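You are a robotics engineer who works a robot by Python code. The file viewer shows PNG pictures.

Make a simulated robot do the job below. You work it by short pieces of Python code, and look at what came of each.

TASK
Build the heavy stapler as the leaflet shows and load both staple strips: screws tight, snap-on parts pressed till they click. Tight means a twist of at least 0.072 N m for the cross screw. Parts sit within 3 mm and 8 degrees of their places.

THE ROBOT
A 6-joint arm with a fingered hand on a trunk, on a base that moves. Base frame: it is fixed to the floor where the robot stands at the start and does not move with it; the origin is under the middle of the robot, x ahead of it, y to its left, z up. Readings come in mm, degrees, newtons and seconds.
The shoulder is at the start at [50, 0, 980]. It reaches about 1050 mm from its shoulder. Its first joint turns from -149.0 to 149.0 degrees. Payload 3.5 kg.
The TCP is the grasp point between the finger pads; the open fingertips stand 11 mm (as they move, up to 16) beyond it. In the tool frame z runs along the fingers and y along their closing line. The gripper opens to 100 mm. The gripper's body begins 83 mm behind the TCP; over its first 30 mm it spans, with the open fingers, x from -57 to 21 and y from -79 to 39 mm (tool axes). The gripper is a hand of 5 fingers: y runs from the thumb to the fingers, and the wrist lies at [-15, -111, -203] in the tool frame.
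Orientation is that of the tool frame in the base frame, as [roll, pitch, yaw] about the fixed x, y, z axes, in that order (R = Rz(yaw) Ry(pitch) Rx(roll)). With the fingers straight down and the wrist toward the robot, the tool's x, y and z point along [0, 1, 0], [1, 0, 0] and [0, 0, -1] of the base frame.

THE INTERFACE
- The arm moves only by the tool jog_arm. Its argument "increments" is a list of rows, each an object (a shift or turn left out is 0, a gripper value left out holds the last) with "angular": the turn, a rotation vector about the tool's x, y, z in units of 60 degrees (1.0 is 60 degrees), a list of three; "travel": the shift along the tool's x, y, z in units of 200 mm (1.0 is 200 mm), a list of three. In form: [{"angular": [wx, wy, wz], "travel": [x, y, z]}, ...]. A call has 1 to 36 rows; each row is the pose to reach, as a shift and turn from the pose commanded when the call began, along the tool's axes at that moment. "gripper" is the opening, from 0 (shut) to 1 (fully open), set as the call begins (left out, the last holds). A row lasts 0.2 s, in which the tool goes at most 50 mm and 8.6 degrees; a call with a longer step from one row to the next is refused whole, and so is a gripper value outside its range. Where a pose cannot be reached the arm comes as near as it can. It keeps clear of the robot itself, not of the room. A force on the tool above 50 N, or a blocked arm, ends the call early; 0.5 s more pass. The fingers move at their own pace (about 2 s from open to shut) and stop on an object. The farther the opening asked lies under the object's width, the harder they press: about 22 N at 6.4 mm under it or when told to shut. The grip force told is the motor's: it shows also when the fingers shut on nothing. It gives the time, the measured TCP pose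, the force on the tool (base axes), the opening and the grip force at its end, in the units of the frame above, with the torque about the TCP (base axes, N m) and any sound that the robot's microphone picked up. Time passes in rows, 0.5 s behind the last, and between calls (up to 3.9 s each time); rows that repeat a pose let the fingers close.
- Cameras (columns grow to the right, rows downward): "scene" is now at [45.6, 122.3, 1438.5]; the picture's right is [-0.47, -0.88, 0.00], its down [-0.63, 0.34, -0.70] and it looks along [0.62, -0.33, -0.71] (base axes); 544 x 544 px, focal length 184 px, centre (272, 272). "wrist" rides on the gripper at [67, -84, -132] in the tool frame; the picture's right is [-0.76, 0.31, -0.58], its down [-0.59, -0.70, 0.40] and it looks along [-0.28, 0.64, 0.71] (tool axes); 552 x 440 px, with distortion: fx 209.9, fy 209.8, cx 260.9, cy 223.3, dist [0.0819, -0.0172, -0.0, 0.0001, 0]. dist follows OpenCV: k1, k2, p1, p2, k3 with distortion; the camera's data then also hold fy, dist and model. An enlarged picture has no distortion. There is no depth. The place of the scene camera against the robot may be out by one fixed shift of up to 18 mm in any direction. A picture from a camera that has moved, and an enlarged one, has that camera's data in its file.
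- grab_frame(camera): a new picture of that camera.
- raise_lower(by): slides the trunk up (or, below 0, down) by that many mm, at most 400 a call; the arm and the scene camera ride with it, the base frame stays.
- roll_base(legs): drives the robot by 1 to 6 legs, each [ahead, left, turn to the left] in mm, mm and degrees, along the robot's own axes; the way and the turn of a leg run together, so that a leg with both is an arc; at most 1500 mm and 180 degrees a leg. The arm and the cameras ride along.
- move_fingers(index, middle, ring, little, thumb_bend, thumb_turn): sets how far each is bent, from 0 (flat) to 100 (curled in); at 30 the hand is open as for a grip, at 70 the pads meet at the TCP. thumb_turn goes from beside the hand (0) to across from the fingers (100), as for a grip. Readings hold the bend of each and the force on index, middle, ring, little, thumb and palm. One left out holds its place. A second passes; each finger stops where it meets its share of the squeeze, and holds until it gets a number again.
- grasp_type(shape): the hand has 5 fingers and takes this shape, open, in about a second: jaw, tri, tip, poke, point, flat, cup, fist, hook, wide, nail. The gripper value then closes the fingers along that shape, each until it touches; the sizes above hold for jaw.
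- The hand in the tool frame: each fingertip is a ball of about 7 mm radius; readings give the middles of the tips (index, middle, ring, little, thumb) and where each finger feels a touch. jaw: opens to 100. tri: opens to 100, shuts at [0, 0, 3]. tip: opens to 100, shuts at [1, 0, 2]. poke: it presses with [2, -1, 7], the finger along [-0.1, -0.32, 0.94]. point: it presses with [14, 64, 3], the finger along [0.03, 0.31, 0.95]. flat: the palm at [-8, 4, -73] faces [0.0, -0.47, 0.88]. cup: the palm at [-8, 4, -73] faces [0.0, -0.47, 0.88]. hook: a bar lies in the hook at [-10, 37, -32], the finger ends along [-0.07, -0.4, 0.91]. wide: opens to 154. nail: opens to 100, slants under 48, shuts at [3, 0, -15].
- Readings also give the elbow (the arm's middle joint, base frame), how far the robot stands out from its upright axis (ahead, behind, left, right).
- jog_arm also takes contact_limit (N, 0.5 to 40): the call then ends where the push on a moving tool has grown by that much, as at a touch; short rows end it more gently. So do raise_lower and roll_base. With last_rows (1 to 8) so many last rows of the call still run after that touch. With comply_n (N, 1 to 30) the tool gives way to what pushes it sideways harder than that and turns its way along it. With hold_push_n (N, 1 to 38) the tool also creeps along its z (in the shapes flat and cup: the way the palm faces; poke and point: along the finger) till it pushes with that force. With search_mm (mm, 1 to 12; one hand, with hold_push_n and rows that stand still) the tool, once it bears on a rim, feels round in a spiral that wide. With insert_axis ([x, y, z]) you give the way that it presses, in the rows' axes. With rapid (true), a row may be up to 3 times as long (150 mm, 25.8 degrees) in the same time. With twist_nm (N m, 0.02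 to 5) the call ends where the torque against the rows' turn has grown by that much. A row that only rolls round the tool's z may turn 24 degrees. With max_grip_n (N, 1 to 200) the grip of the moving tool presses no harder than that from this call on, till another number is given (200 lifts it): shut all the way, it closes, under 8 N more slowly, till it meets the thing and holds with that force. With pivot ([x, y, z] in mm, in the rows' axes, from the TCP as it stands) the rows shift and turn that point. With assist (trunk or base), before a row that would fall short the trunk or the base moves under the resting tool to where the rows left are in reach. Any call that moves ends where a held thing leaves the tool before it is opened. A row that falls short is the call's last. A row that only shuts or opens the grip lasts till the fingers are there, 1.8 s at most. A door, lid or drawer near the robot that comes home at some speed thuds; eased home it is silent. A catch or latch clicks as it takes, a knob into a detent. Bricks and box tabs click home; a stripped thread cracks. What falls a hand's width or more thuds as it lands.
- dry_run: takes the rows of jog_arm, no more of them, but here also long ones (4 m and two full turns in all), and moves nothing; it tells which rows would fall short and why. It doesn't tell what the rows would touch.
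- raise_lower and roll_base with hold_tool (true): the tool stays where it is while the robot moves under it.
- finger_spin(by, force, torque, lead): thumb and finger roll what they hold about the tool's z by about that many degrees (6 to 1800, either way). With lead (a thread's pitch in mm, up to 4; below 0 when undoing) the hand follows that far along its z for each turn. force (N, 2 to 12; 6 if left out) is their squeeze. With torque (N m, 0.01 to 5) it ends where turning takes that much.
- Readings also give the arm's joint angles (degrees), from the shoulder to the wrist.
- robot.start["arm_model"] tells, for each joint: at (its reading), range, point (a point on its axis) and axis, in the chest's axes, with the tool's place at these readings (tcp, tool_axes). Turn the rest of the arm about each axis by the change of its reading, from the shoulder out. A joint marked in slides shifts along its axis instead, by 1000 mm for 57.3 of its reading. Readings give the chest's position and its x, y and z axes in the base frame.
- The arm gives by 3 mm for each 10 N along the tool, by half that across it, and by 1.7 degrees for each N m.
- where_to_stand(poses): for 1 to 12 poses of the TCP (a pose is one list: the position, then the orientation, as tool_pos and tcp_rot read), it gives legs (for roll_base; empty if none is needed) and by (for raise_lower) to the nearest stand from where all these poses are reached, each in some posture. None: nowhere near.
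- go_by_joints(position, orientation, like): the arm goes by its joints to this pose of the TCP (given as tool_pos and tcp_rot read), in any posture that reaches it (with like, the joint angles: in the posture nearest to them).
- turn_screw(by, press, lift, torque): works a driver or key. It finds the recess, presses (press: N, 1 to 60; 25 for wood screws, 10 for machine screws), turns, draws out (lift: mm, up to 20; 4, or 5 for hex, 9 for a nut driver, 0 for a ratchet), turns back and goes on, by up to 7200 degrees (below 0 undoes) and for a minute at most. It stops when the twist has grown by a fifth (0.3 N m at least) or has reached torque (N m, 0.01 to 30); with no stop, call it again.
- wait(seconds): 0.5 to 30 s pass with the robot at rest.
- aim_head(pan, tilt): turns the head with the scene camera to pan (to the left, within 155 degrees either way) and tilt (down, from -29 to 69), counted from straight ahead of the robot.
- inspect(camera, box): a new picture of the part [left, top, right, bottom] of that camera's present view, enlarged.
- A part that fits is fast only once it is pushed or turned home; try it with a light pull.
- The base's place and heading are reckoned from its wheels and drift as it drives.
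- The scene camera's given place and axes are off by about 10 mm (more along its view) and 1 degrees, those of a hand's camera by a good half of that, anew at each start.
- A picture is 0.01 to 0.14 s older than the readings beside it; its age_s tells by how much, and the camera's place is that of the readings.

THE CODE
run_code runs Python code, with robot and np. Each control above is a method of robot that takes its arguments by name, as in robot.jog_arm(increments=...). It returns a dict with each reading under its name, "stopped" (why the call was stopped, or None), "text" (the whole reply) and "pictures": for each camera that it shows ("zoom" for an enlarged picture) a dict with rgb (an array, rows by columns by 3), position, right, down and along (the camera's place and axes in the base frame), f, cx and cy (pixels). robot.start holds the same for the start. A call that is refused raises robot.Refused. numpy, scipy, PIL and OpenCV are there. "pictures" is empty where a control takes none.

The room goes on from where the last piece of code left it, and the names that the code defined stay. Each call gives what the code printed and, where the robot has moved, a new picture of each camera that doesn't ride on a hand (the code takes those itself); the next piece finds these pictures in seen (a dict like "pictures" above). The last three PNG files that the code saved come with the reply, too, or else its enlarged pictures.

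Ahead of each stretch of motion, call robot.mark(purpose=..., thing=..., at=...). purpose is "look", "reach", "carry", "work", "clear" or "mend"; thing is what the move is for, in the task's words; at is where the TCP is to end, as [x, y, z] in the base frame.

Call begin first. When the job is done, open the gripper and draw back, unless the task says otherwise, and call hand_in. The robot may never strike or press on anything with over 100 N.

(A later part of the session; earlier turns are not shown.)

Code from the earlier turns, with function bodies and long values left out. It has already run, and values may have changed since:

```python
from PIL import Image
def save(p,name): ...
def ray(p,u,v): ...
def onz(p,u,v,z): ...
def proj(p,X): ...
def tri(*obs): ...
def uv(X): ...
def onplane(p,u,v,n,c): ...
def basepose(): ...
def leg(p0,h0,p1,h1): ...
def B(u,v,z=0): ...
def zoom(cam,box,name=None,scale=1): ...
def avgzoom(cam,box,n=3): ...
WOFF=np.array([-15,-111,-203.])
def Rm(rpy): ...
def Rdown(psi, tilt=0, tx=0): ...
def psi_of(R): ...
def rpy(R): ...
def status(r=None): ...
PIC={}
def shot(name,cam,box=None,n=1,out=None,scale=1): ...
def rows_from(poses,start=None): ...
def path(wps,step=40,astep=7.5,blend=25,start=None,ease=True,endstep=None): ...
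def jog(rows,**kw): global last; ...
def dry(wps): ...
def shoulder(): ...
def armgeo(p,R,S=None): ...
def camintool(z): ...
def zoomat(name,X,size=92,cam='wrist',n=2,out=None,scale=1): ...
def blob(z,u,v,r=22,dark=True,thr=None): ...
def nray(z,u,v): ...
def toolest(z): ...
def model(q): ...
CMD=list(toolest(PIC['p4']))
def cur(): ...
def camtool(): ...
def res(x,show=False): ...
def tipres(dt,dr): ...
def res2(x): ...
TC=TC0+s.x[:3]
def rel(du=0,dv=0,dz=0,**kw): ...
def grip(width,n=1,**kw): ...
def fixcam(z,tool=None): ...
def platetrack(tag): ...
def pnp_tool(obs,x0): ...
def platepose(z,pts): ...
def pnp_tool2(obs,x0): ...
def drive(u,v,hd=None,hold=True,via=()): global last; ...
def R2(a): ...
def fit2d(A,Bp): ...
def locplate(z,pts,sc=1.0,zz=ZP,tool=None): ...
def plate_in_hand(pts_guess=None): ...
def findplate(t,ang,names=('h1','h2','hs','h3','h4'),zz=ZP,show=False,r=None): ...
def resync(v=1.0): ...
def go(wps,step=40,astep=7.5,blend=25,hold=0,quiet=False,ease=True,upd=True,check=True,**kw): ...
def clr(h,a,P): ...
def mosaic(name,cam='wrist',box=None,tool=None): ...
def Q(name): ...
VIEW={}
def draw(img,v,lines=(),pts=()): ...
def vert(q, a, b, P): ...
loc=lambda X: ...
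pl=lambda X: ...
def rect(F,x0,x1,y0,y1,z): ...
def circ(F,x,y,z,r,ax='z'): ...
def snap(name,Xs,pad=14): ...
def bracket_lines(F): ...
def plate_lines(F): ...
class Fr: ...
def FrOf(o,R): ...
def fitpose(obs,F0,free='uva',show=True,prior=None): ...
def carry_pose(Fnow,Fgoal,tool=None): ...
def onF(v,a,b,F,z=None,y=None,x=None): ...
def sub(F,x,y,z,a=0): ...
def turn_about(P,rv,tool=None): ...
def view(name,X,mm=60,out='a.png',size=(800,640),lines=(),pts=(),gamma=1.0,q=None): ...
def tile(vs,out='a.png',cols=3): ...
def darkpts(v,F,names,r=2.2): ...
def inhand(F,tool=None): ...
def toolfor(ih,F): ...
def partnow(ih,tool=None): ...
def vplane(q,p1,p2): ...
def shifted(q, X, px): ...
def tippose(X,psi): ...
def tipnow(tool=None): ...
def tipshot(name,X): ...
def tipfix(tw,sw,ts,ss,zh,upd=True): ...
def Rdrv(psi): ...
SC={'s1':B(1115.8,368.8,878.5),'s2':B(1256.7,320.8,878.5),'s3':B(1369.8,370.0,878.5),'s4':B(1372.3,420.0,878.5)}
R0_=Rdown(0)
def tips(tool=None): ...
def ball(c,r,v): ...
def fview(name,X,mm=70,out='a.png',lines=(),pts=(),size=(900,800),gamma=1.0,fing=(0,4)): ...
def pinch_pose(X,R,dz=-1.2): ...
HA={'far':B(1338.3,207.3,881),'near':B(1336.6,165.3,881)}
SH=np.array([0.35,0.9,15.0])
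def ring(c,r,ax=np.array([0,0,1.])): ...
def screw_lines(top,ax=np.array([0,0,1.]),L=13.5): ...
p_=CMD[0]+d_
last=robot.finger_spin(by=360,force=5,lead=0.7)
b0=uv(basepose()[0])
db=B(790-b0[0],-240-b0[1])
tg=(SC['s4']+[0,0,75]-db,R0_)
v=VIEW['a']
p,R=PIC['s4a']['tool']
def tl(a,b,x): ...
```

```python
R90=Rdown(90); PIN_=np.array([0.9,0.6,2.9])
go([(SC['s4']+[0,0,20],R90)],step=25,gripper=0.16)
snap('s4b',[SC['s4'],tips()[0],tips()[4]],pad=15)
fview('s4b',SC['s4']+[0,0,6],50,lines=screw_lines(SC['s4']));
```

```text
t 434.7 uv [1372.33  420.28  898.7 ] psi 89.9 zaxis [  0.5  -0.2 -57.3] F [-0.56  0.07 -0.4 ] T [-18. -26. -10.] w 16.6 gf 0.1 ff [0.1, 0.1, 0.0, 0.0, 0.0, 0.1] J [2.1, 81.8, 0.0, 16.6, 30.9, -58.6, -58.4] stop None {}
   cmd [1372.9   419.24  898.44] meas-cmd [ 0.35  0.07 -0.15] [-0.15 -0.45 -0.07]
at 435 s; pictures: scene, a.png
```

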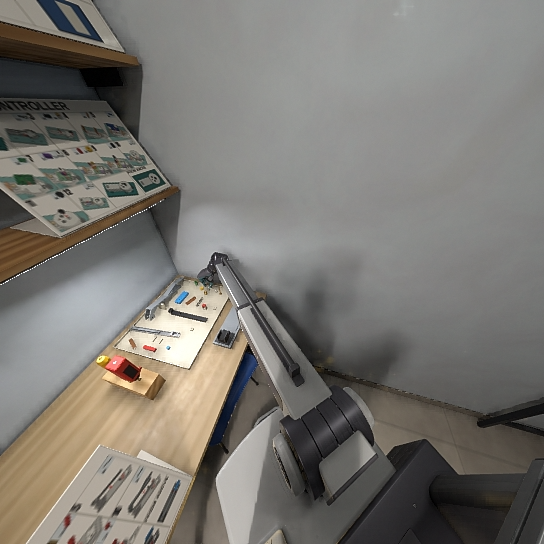

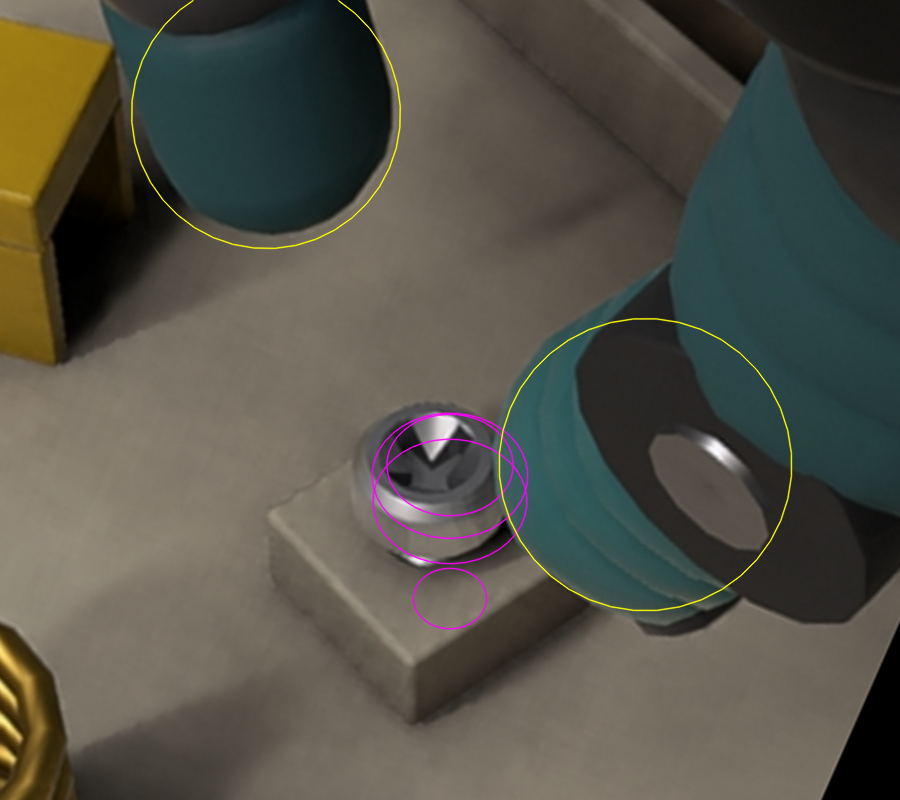

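```python
SC['s4']=onz(VIEW['a'],431,455,878.5); print(uv(SC['s4']))
go([pinch_pose(SC['s4'],R90)],step=10,contact_limit=3)
grip(0,n=5,max_grip_n=6); status(); print(last['fingertips'],last['touch'])
assert 7.5<last['grip_width']<10 and last['gripper_force']>4
SH=np.array([0.9,0.7,15.2]); R_=Rdown(50)
tg=(HA['near']+B(0.5,-0.7,7)-R_@SH,R_)
robot.mark(purpose='carry',thing='cross screw to the anvil hole',at=[float(a) for a in tg[0]+[0,0,-11]])
p_=CMD[0].copy()
go([(p_+[0,0,14],R90)],step=8,quiet=True,ease=False)
go([(p_+[0,0,78],R90),(B(1350,290,955),Rdown(70)),(tg[0]+[0,0,25],R_),tg],step=30,blend=20)
print(last['touch'])
def sview(name,H,lines=()):
    snap(name,[CMD[0],H],pad=14); p,R=PIC[name]['tool']; top=p+R@TOP
    va=view(name,(H+top)/2,28,None,size=(750,850),gamma=0.8)
    vb=view(name,(H+top)/2,28,None,size=(750,850),gamma=0.8,lines=screw_lines(top)+[(ring(H,2.9),(0,255,0))]+list(lines))
    tile([va,vb],cols=2); VIEW['a']=va; print('top px',proj(va,top)[0].round(),'hole px',proj(va,H)[0].round())
TOP=np.array([0.9,0.7,1.7]); sview('s4c',HA['near'])
```

```text
[1372.34  420.42  878.5 ]
t 435.9 uv [1372.61  420.24  880.2 ] psi 89.7 zaxis [  0.3  -0.1 -57.3] F [ 0.34 -0.11  0.2 ] T [-26.  18.  10.] w 16.6 gf 0.1 ff [0.1, 0.0, 0.0, 0.0, 0.0, 0.0] J [2.1, 80.5, 0.0, 16.8, 31.3, -57.5, -59.0] stop None {}
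   cmd [1373.25  419.95  880.14] meas-cmd [ 0.04  0.44 -0.21] [-0.12 -0.29 -0.26]
t 438.4 uv [1372.59  420.1   880.6 ] psi 89.7 zaxis [  0.3  -0.1 -57.3] F [ 0.4  -0.19  1.  ] T [14. -2. 40.] w 3.8 gf 5.9 ff [5.5, 0.0, 0.0, 0.1, 5.6, 0.0] J [2.1, 80.6, 0.0, 16.8, 31.3, -57.5, -59.0] stop None {}
[[2.5, 9.0, 2.2], [-8.9, -14.8, -38.2], [-23.0, -17.8, -46.0], [-30.3, -17.6, -56.1], [0.1, -10.0, 1.5]] [[0.4, 3.8, 3.1], None, None, None, [1.4, -5.8, 3.0]]
Traceback (most recent call last):
  File "code131", line 4, in <module>
    assert 7.5<last['grip_width']<10 and last['gripper_force']>4
           ^^^^^^^^^^^^^^^^^^^^^^^^^^^^^^^^^^^^^^^^^^^^^^^^^^^^^
AssertionError
at 438 s; pictures: scene
```

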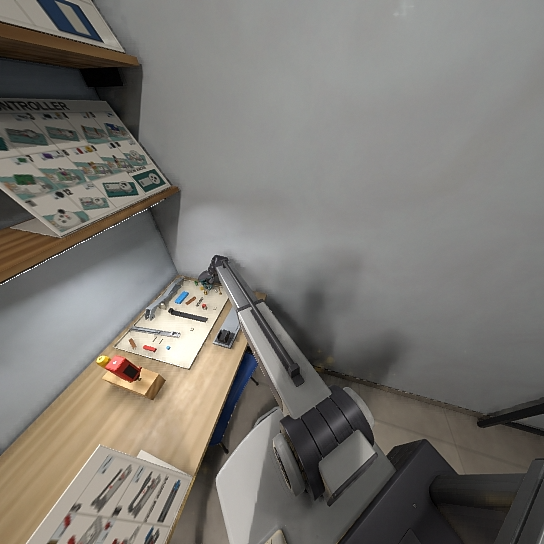

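```python
def sview(name,H,lines=()):
    snap(name,[CMD[0],H],pad=14); p,R=PIC[name]['tool']; top=p+R@TOP
    va=view(name,(H+top)/2,28,None,size=(750,850),gamma=0.8)
    vb=view(name,(H+top)/2,28,None,size=(750,850),gamma=0.8,lines=screw_lines(top)+[(ring(H,2.9),(0,255,0))]+list(lines))
    tile([va,vb],cols=2); VIEW['a']=va; print('top px',proj(va,top)[0].round(),'hole px',proj(va,H)[0].round())
TOP=np.array([0.9,0.7,1.7]); sview('s4c',SC['s4']+[0,0,-7])
```

```text
top px [373. 363.] hole px [377. 485.]
at 438 s; pictures: a.png
```

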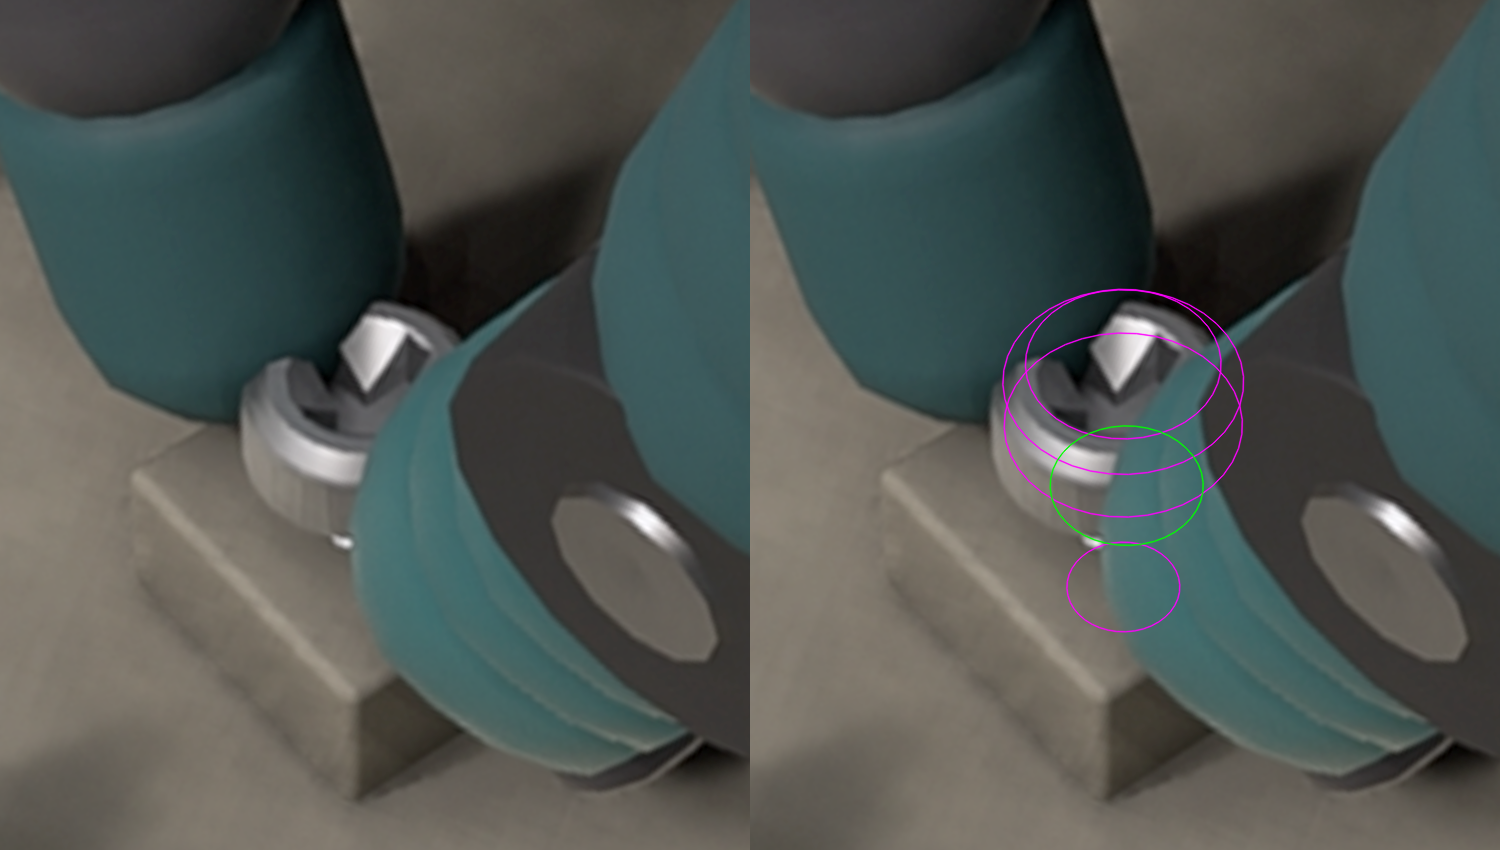

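```python
TOP=np.array([1.2,0.6,2.7]); SH=TOP+[0,0,13.5]; R_=Rdown(50)
tg=(HA['near']+B(0.5,-0.7,7)-R_@SH,R_)
robot.mark(purpose='carry',thing='cross screw to the anvil hole',at=[float(a) for a in tg[0]+[0,0,-11]])
p_=CMD[0].copy()
go([(p_+[0,0,14],R90)],step=8,ease=False)
assert min(last['finger forces'][0],last['finger forces'][4])>3 and last['fingertips'][0][1]-last['fingertips'][4][1]>17.5
go([(p_+[0,0,78],R90),(B(1350,290,955),Rdown(70)),(tg[0]+[0,0,25],R_),tg],step=30,blend=20)
print(last['touch'])
sview('s4d',HA['near'])
```

```text
t 439.5 uv [1374.56  419.85  893.9 ] psi 90.0 zaxis [ -0.    0.1 -57.3] F [-0.39  0.83 -0.6 ] T [14. -2. 20.] w 3.1 gf 5.7 ff [4.7, 0.0, 0.1, 0.1, 4.6, 0.0] J [2.2, 81.5, 0.0, 16.8, 31.5, -58.7, -58.8] stop None {}
   cmd [1373.54  419.9   894.05] meas-cmd [ 1.2  -0.18 -0.36] [0.11 0.01 0.05]
t 440.2 uv [1374.43  419.37  894.  ] psi 90.0 zaxis [ -0.    0.1 -57.3] F [0. 0. 0.] T [ 38.  17. -10.] w 0.0 gf 5.9 ff [0.1, 0.0, 0.0, 0.0, 0.0, 0.0] J [2.2, 81.5, 0.0, 16.7, 31.5, -58.7, -58.8] stop stopped in row 2: the held thing left the tool; the commanded pose is now the measured one {}
   cmd [1374.39  419.28  893.88] meas-cmd [0. 0. 0.] [0. 0. 0.]
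Traceback (most recent call last):
  File "code133", line 8, in <module>
    print(last['touch'])
          ~~~~^^^^^^^^^
KeyError: 'touch'
at 440 s; pictures: scene
```

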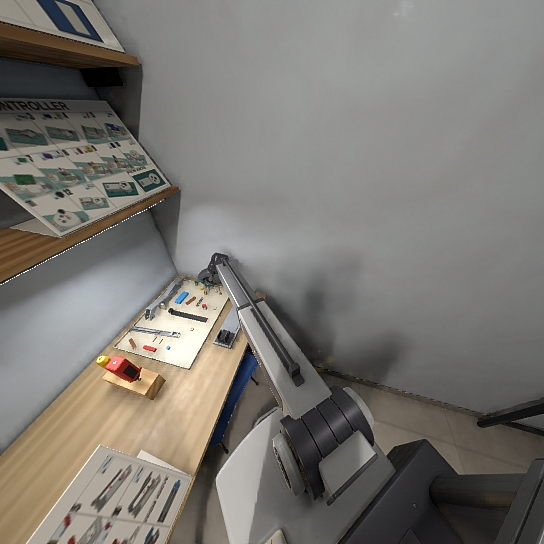

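```python
print(last['text'])
shot('wr','wrist',out='b.png',scale=2)
snap('s4e',[SC['s4']+B(40,40,-10),SC['s4']+B(-40,40,-10),SC['s4']+B(40,-40,-10),SC['s4']+B(-40,-40,-10)],pad=5)
view('s4e',SC['s4']+[0,0,-8],130,size=(1100,900),gamma=0.8);
```

```text
time_s: 440.2
tool_pos: [1342.6, -512.2, 894.0]
tcp_rot: [179.9, 0.0, 142.2]
ft_force: [0.0, 0.0, 0.0]
wrist_torque: [0.04, -0.01, -0.01]
grip_width: 0.0
gripper_force: 5.9
shape: tip
bend: [71.0, 100.0, 100.0, 100.0, 70.0, 100.0]
finger forces: [0.1, 0.0, 0.0, 0.0, 0.0, 0.0]
fingertips: [[2.3, 5.9, 1.0], [-8.1, -14.4, -48.5], [-22.9, -19.7, -55.0], [-31.6, -16.7, -62.6], [0.4, -5.1, 2.4]]
joint angles: [2.2, 81.5, 0.0, 16.7, 31.5, -58.7, -58.8]
elbow: [1187.0, -616.3, 1112.1]
joints allow a turn about the tool's z of: [120.0, -20.0]
trunk travel left (down, up): [-706.0, 4.0]
robot x, y, heading: [476.1, -680.4, 7.0]
stands out: [940.0, 330.0, 310.0, 310.0]
chest position: [474.0, -674.9, 1210.7]
chest axes: [[0.993, 0.118, 0.0001], [-0.118, 0.993, -0.0006], [-0.0002, 0.0006, 1.0]]
head pan, tilt: [-30.1, 42.0]
stopped in row 2: the held thing left the tool; the commanded pose is now the measured one
at 440 s; pictures: b.png, a.png
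```

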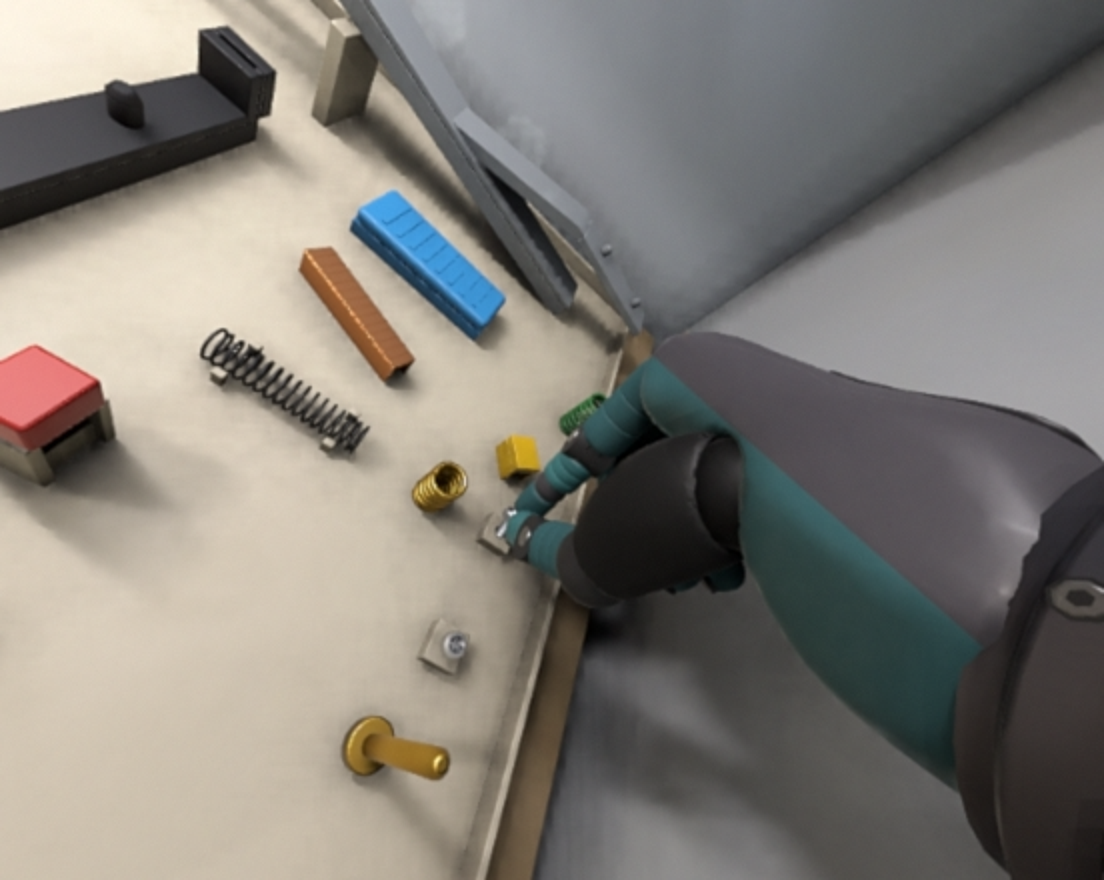

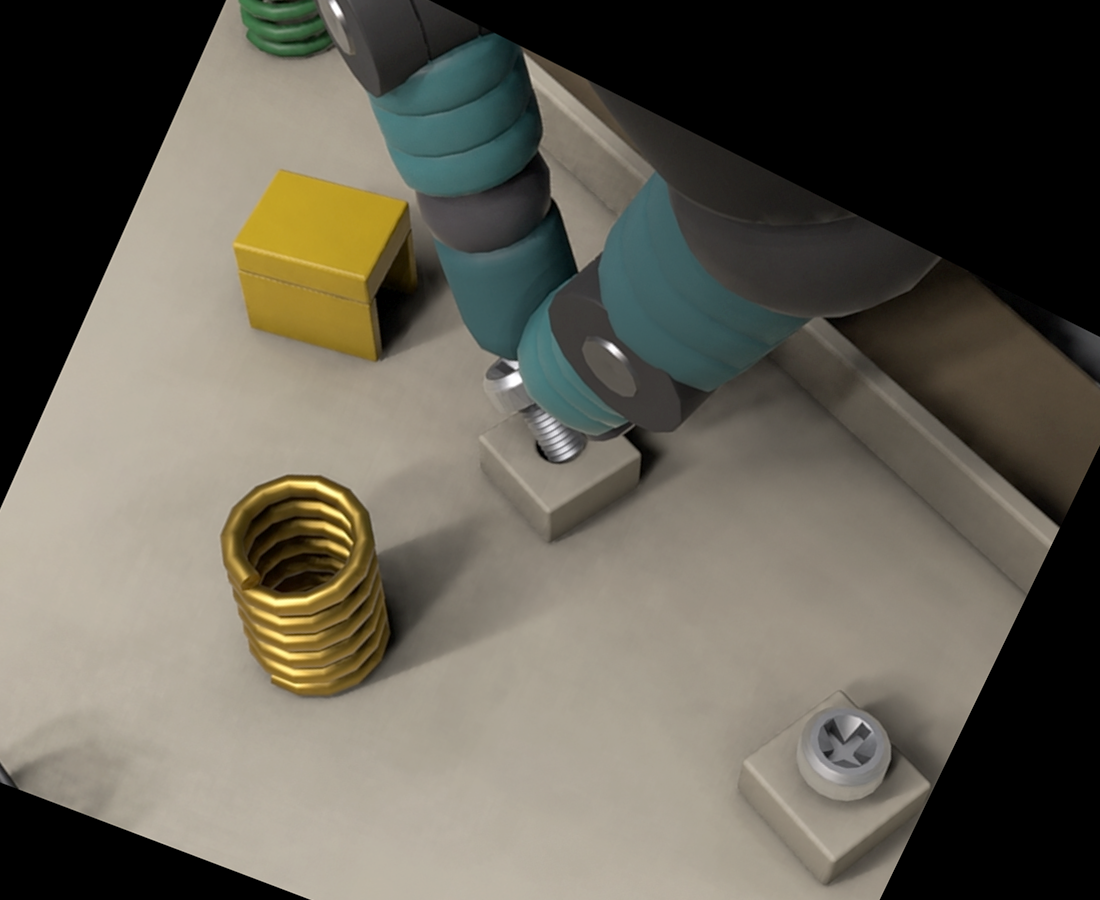

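```python
robot.mark(purpose='mend',thing='cross screw leaning in its holder',at=[float(a) for a in SC['s4']])
R_=Rdown(107); dl=B(np.cos(np.radians(114)),np.sin(np.radians(114)))
go([(SC['s4']+dl*3+[0,0,21],R_)],step=10,gripper=0.19,hold=2)
snap('s4f',[SC['s4'],tips()[0],tips()[4]],pad=15)
va=view('s4e',SC['s4']+[0,0,-2],36,None,size=(750,750),gamma=0.8,pts=[SC['s4']+[0,0,-7]]); vb=view('s4f',SC['s4']+[0,0,-2],36,None,size=(750,750),gamma=0.8,pts=[SC['s4']+[0,0,-7]]); tile([va,vb],cols=2); print(last['fingertips'])
```

```text
t 441.6 uv [1369.72  423.31  899.6 ] psi 106.9 zaxis [  0.2  -0.  -57.3] F [-0.48 -1.01  1.3 ] T [25. 32. 10.] w 22.9 gf 0.1 ff [0.0, 0.1, 0.0, 0.0, 0.0, 0.0] J [2.9, 82.3, 0.0, 18.4, 35.7, -68.9, -74.5] stop None {}
   cmd [1371.19  423.29  899.65] meas-cmd [0.09 0.18 0.2 ] [-0.03 -0.22 -0.06]
[[1.2, 16.6, 3.0], [-8.8, -11.5, -31.7], [-24.1, -15.9, -40.9], [-33.2, -16.1, -49.0], [-0.1, -17.0, 3.0]]
at 442 s; pictures: scene, a.png
```

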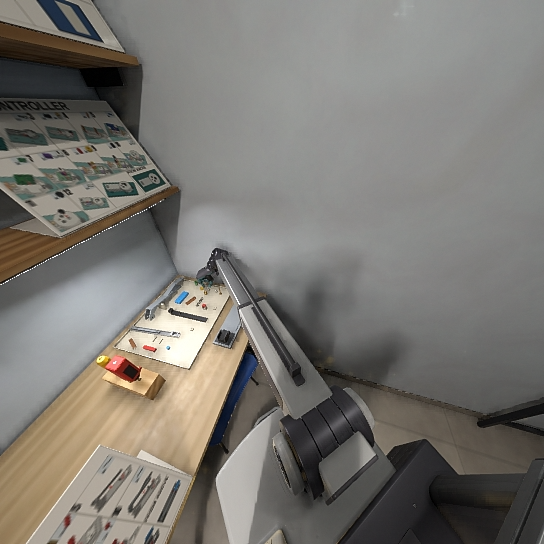

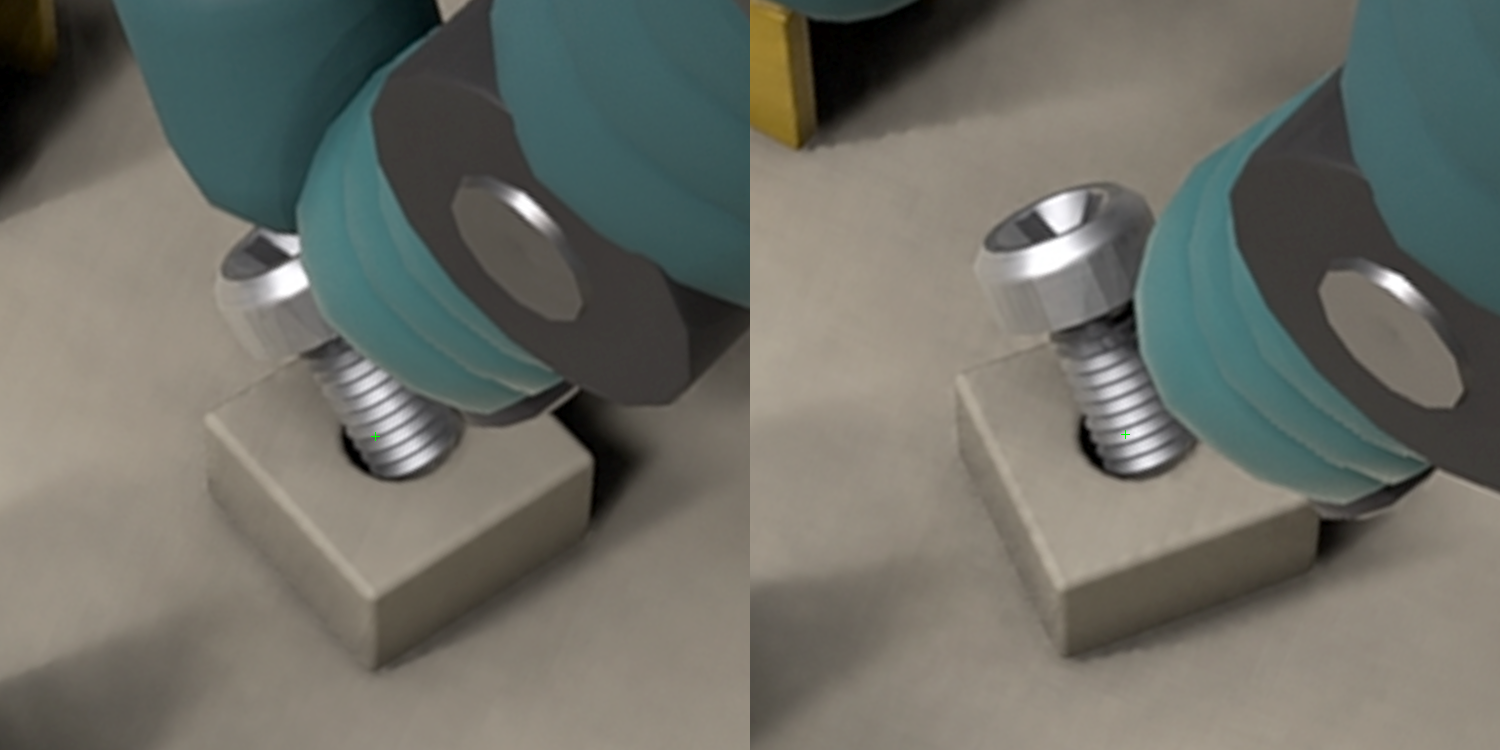

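```python
h4=onz(vb,387,430,871.5); print(uv(h4)); SC['s4']=h4+[0,0,7]; dl=B(np.cos(np.radians(106)),np.sin(np.radians(106)))
p_=h4+[0,0,8.3]-R_@np.array([0.8,0,0])
go([(p_+dl*2.3+[0,0,10],R_),(p_+dl*2.3,R_)],step=6,blend=2,contact_limit=2.5)
go([(p_,R_)],step=0.8,ease=False,gripper=0.13,hold=1)
print(last['fingertips'],last.get('touch'))
TOP=np.array([0.9,0.7,1.0]); sview('s4g',h4)
```

```text
[1372.98  420.43  871.5 ]
t 442.9 uv [1368.92  422.06  883.2 ] psi 107.2 zaxis [ -0.2  -0.1 -57.3] F [-1.25  0.3   0.6 ] T [  4. -22. -20.] w 22.9 gf 0.1 ff [0.1, 0.0, 0.0, 0.0, 0.0, 0.1] J [3.0, 81.0, 0.0, 18.6, 36.2, -68.2, -75.2] stop None {}
   cmd [1369.99  422.58  882.41] meas-cmd [-3.51 -0.33  2.94] [-0.06  0.16  0.03]
t 445.1 uv [1370.97  424.15  880.4 ] psi 107.1 zaxis [  0.3  -0.1 -57.3] F [ 0.03 -0.36  3.2 ] T [-46. -23.   0.] w 19.4 gf 0.1 ff [0.1, 0.0, 0.0, 0.0, 2.2, 0.1] J [3.1, 80.7, 0.0, 18.9, 36.2, -68.1, -75.7] stop None {}
   cmd [1373.75  420.66  879.8 ] meas-cmd [-2.07  2.79  0.8 ] [-0.07 -0.19  0.16]
[[1.0, 14.5, 3.4], [-8.8, -11.5, -31.7], [-24.8, -16.7, -40.7], [-33.2, -16.1, -49.0], [0.0, -13.6, 2.1]] [None, None, None, None, [-1.0, -11.3, 8.4]]
top px [328. 331.] hole px [421. 516.]
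at 446 s; hardest press of base, trunk or arm so far: 35 N; pictures: scene, a.png
```

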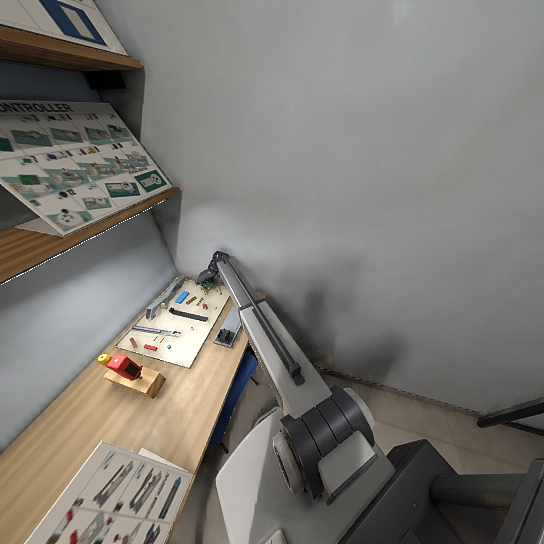

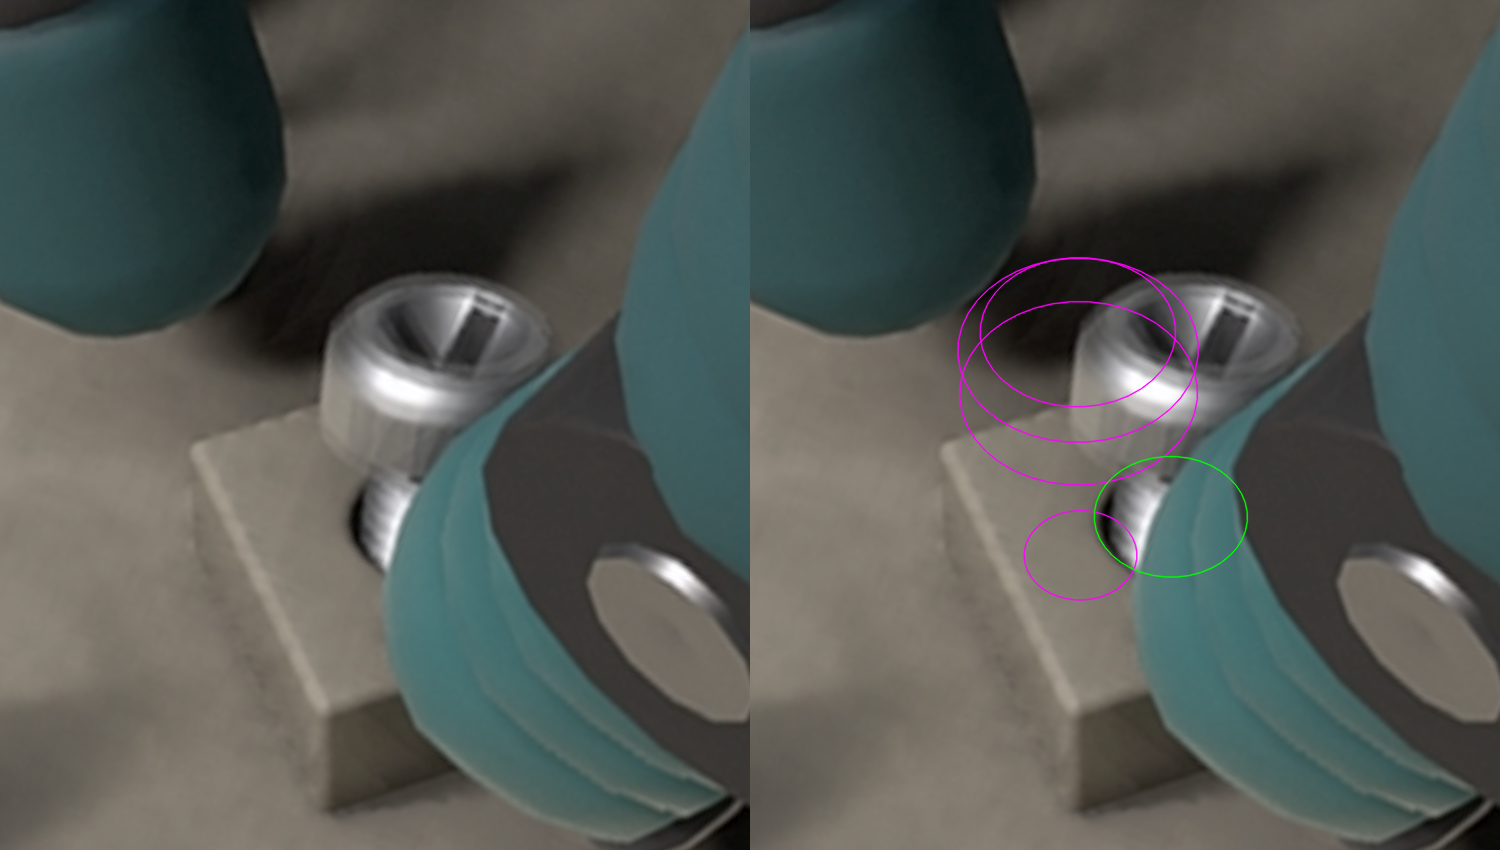

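```python
go([(CMD[0]+B(-1,0,5),Rdown(100)),(CMD[0]+B(-1,-0.5,10),Rdown(88))],step=10,blend=3,gripper=0.17,upd=False)
resync(1.0); print(last['text'][-200:])
snap('s4h',[SC['s4'],tips()[0],tips()[4]],pad=15)
fview('s4h',SC['s4']+[0,0,2],44,lines=screw_lines(SC['s4']),gamma=0.8);
```

```text
t 449.3 uv [1373.74  421.24  888.3 ] psi 88.1 zaxis [ -0.2   0.1 -57.3] F [-0.6  -0.21 -1.2 ] T [-14.   2.   0.] w 15.8 gf 0.1 ff [0.0, 0.0, 0.1, 0.1, 0.0, 0.0] J [2.1, 81.1, 0.0, 16.8, 30.9, -57.4, -57.0] stop None {}
   cmd [1372.75  420.16  889.8 ] meas-cmd [ 1.33  0.97 -1.49] [0.07 0.24 0.16]
 position: [474.6, -676.1, 1210.1]
chest axes: [[0.993, 0.118, 0.0002], [-0.118, 0.993, -0.0006], [-0.0002, 0.0006, 1.0]]
head pan, tilt: [-30.1, 42.0]
hardest press of base, trunk or arm so far: 43 N
at 449 s; hardest press of base, trunk or arm so far: 43 N; pictures: scene, a.png
```

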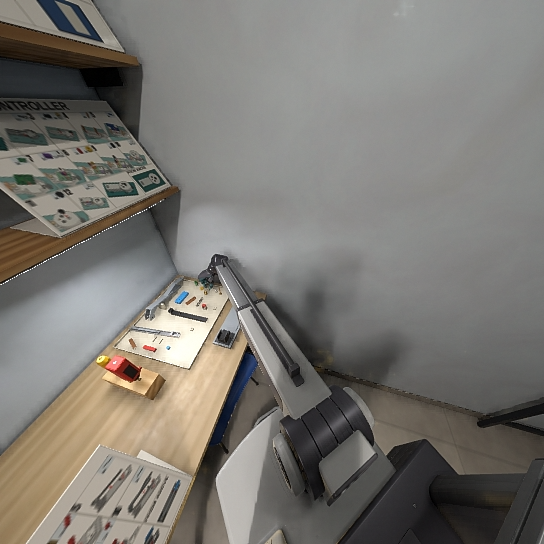

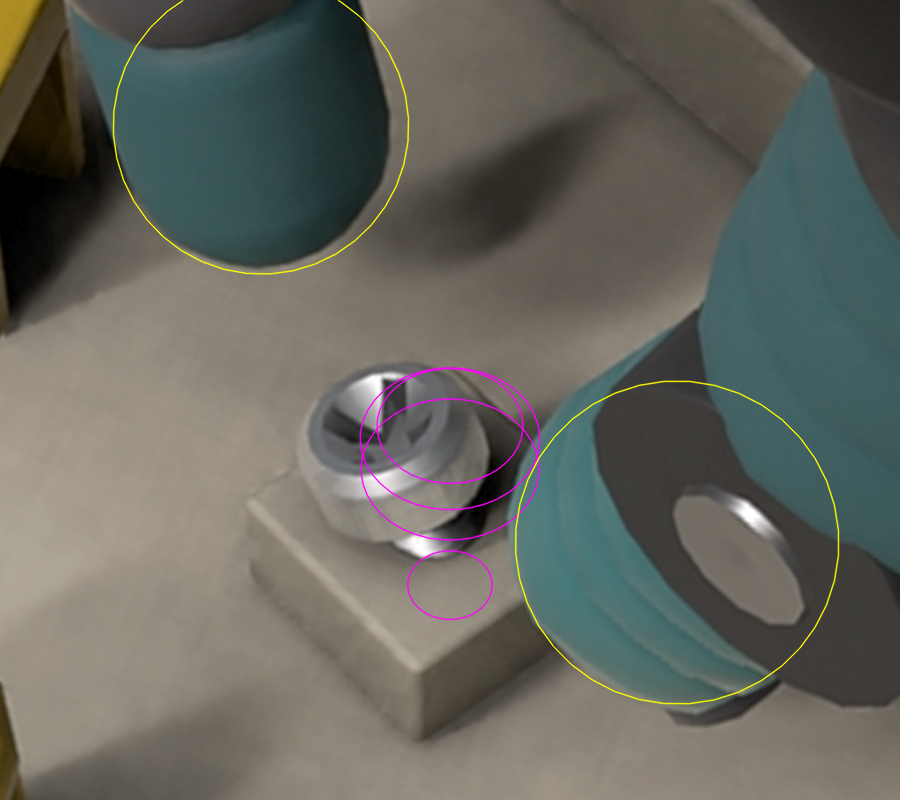

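```python
_go0=go
def roomcheck(p,R):
    W=uv(p+R@WOFF); C=uv(p+R@TC); bad=[]
    if W[0]>1398: bad.append('wrist near side wall %.0f'%W[0])
    if C[0]>1415: bad.append('camera near side wall')
    if W[1]>630 or C[1]>650: bad.append('near back wall')
    if W[1]>405 and W[2]>1295: bad.append('wrist near shelf')
    if W[1]>30 and W[2]<935: bad.append('wrist near bench')
    if C[1]>50 and C[2]<915: bad.append('camera near bench')
    for c_ in ([-58,-60,-100],[-58,35,-60],[24,-68,-80],[24,60,-40],[-58,60,-40]):
        X=uv(p+R@np.array(c_,float))
        if X[0]>1445: bad.append('hand near side wall')
        if X[1]>688: bad.append('hand near back wall')
    return bad
def go(wps,room=True,**kw):
    if room:
        for p,R in path(wps,kw.get('step',40),kw.get('astep',7.5),kw.get('blend',25),start=tuple(CMD)):
            b=roomcheck(p,R)
            if b: raise RuntimeError(str((b,uv(p))))
    return _go0(wps,**kw)
v=VIEW['a']; top=onz(v,380,422,878.3); h4=onz(v,425,510,871.5); print(uv(top),uv(h4))
R_=Rdown(88); PIN_=np.array([1.0,0.3,0.6])
robot.mark(purpose='reach',thing='cross screw (s4)',at=[float(a) for a in top])
p_=top-R_@PIN_
go([(p_+[0,0,5],R_),(p_,R_)],step=4,blend=1,contact_limit=2.5)
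grip(0,n=5,max_grip_n=6); status(); print(last['fingertips'],last['touch'])
TOP=np.array([1.0,0.5,0.7]); sview('s4i',h4)
```

```text
[1370.55  422.91  878.3 ] [1372.02  421.25  871.5 ]
t 450.6 uv [1372.84  422.06  878.1 ] psi 87.8 zaxis [  0.3   0.1 -57.3] F [0.82 0.25 0.4 ] T [-27. -46.  10.] w 15.9 gf 0.1 ff [0.0, 0.0, 0.0, 0.0, 0.1, 0.0] J [1.8, 80.3, 0.0, 16.7, 30.7, -56.0, -56.9] stop None {}
   cmd [1372.44  422.26  878.17] meas-cmd [ 1.51 -0.54 -1.23] [ 0.13 -0.29 -0.24]
t 452.7 uv [1372.93  421.63  878.  ] psi 87.8 zaxis [  0.3   0.1 -57.3] F [-0.49 -0.51 -0.2 ] T [ -8.  -6. -30.] w 14.4 gf 0.0 ff [0.1, 0.0, 0.1, 0.1, 0.8, 0.0] J [1.8, 80.3, 0.0, 16.7, 30.7, -56.0, -56.9] stop None {}
[[0.3, 14.7, 2.5], [-9.2, -12.0, -33.1], [-22.8, -15.8, -41.1], [-33.2, -16.1, -49.0], [-0.2, -16.5, 2.8]] [None, None, None, None, [0.3, -11.0, 7.7]]
top px [356. 365.] hole px [394. 484.]
at 453 s; hardest press of base, trunk or arm so far: 43 N; pictures: scene, a.png
```

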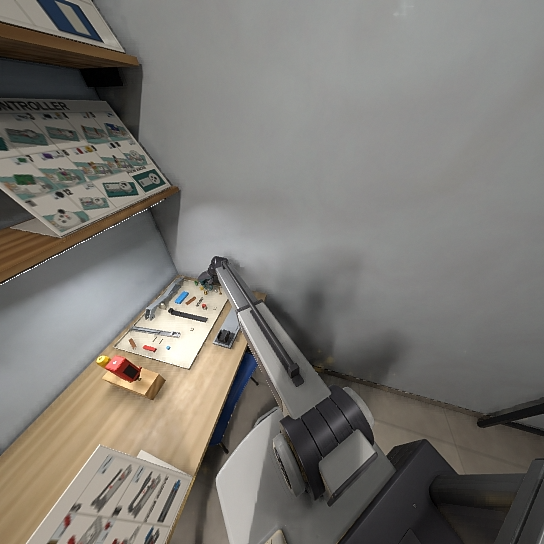

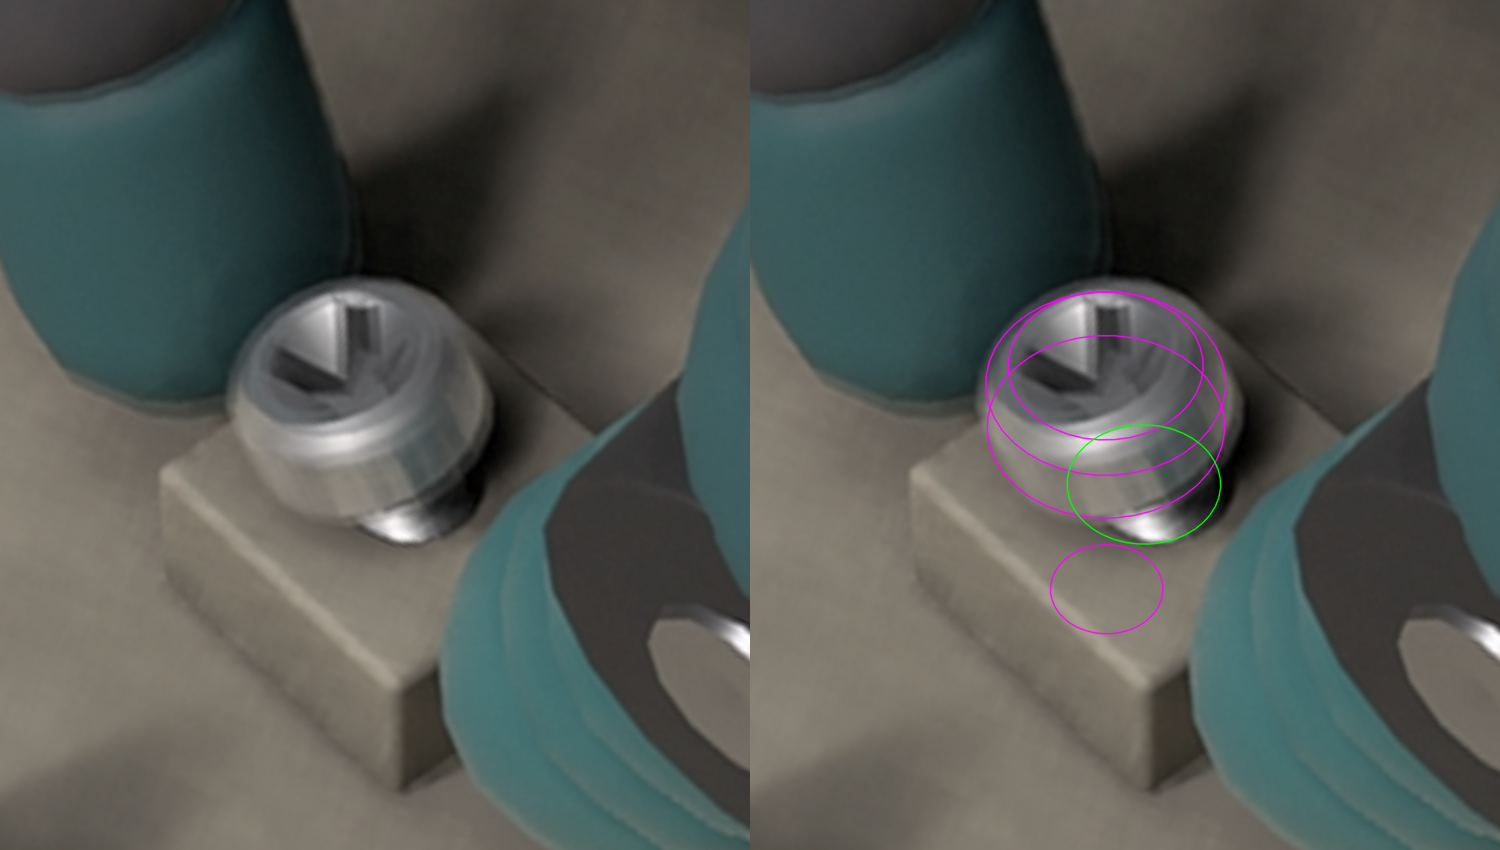

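```python
go([(CMD[0]+B(0.6,-1.2,1.0),CMD[1])],step=0.6,ease=False,hold=3,upd=False)
print(last['fingertips'],last.get('touch'))
sview('s4j',h4)
```

```text
t 454.9 uv [1373.12  419.75  878.8 ] psi 87.8 zaxis [  0.4   0.1 -57.3] F [ 0.18 -1.38  0.6 ] T [-48.  13.  20.] w 4.1 gf 5.7 ff [3.2, 0.0, 0.0, 0.0, 5.4, 0.0] J [1.9, 80.4, 0.0, 16.7, 30.7, -56.1, -56.9] stop None {}
   cmd [1373.04  421.06  879.17] meas-cmd [ 0.75 -0.84 -0.26] [ 0.03 -0.21 -0.11]
[[1.8, 7.8, 1.4], [-9.3, -16.3, -44.2], [-22.8, -18.9, -50.6], [-32.5, -18.1, -59.6], [0.1, -11.7, 2.3]] [[1.7, 3.0, 2.9], None, None, None, [0.9, -7.5, 3.5]]
top px [372. 361.] hole px [378. 487.]
at 455 s; hardest press of base, trunk or arm so far: 43 N; pictures: scene, a.png
```

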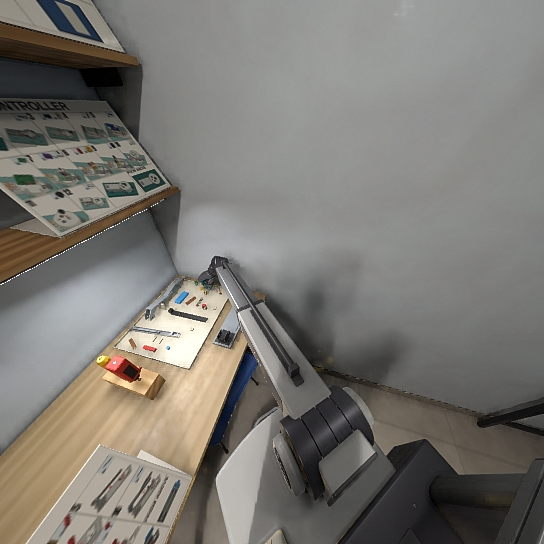

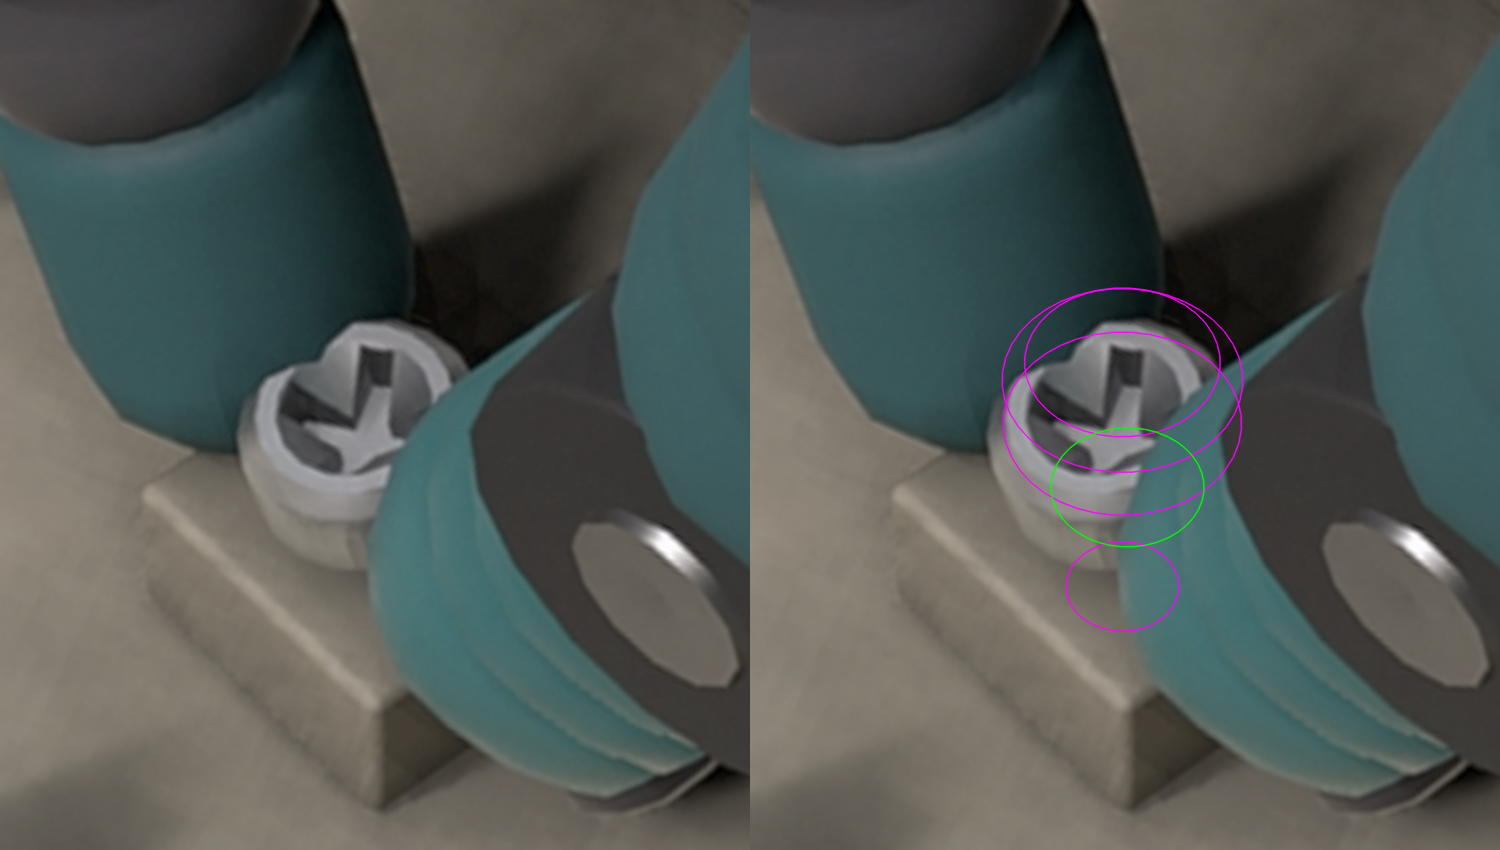

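```python
robot.mark(purpose='carry',thing='cross screw to the anvil hole',at=[float(a) for a in HA['near']+[0,0,11]])
go([(CMD[0]+B(1.8,0,0),CMD[1]),(CMD[0]+B(1.8,0,4),CMD[1])],step=1.2,blend=0,ease=False,upd=False,max_grip_n=3.5)
print(last['fingertips'],last.get('touch'))
sview('s4k',h4)
```

```text
t 456.7 uv [1374.33  421.45  883.9 ] psi 87.8 zaxis [  0.4   0.2 -57.3] F [ 0.34 -0.11 -1.  ] T [ -4.  22. -50.] w 2.1 gf 3.1 ff [2.2, 0.1, 0.0, 0.0, 2.8, 0.1] J [1.9, 80.7, 0.0, 16.7, 30.6, -56.4, -56.8] stop None {}
   cmd [1374.84  421.06  883.17] meas-cmd [ 0.2   0.15 -0.31] [ 0.07 -0.17 -0.1 ]
[[1.8, 7.8, 1.4], [-9.1, -14.0, -41.5], [-22.6, -19.6, -49.0], [-31.8, -17.2, -57.6], [-0.1, -10.1, 2.8]] [[2.6, 2.8, 3.2], None, None, None, [1.7, -4.6, 4.0]]
top px [391. 315.] hole px [359. 531.]
at 457 s; hardest press of base, trunk or arm so far: 43 N; pictures: scene, a.png
```

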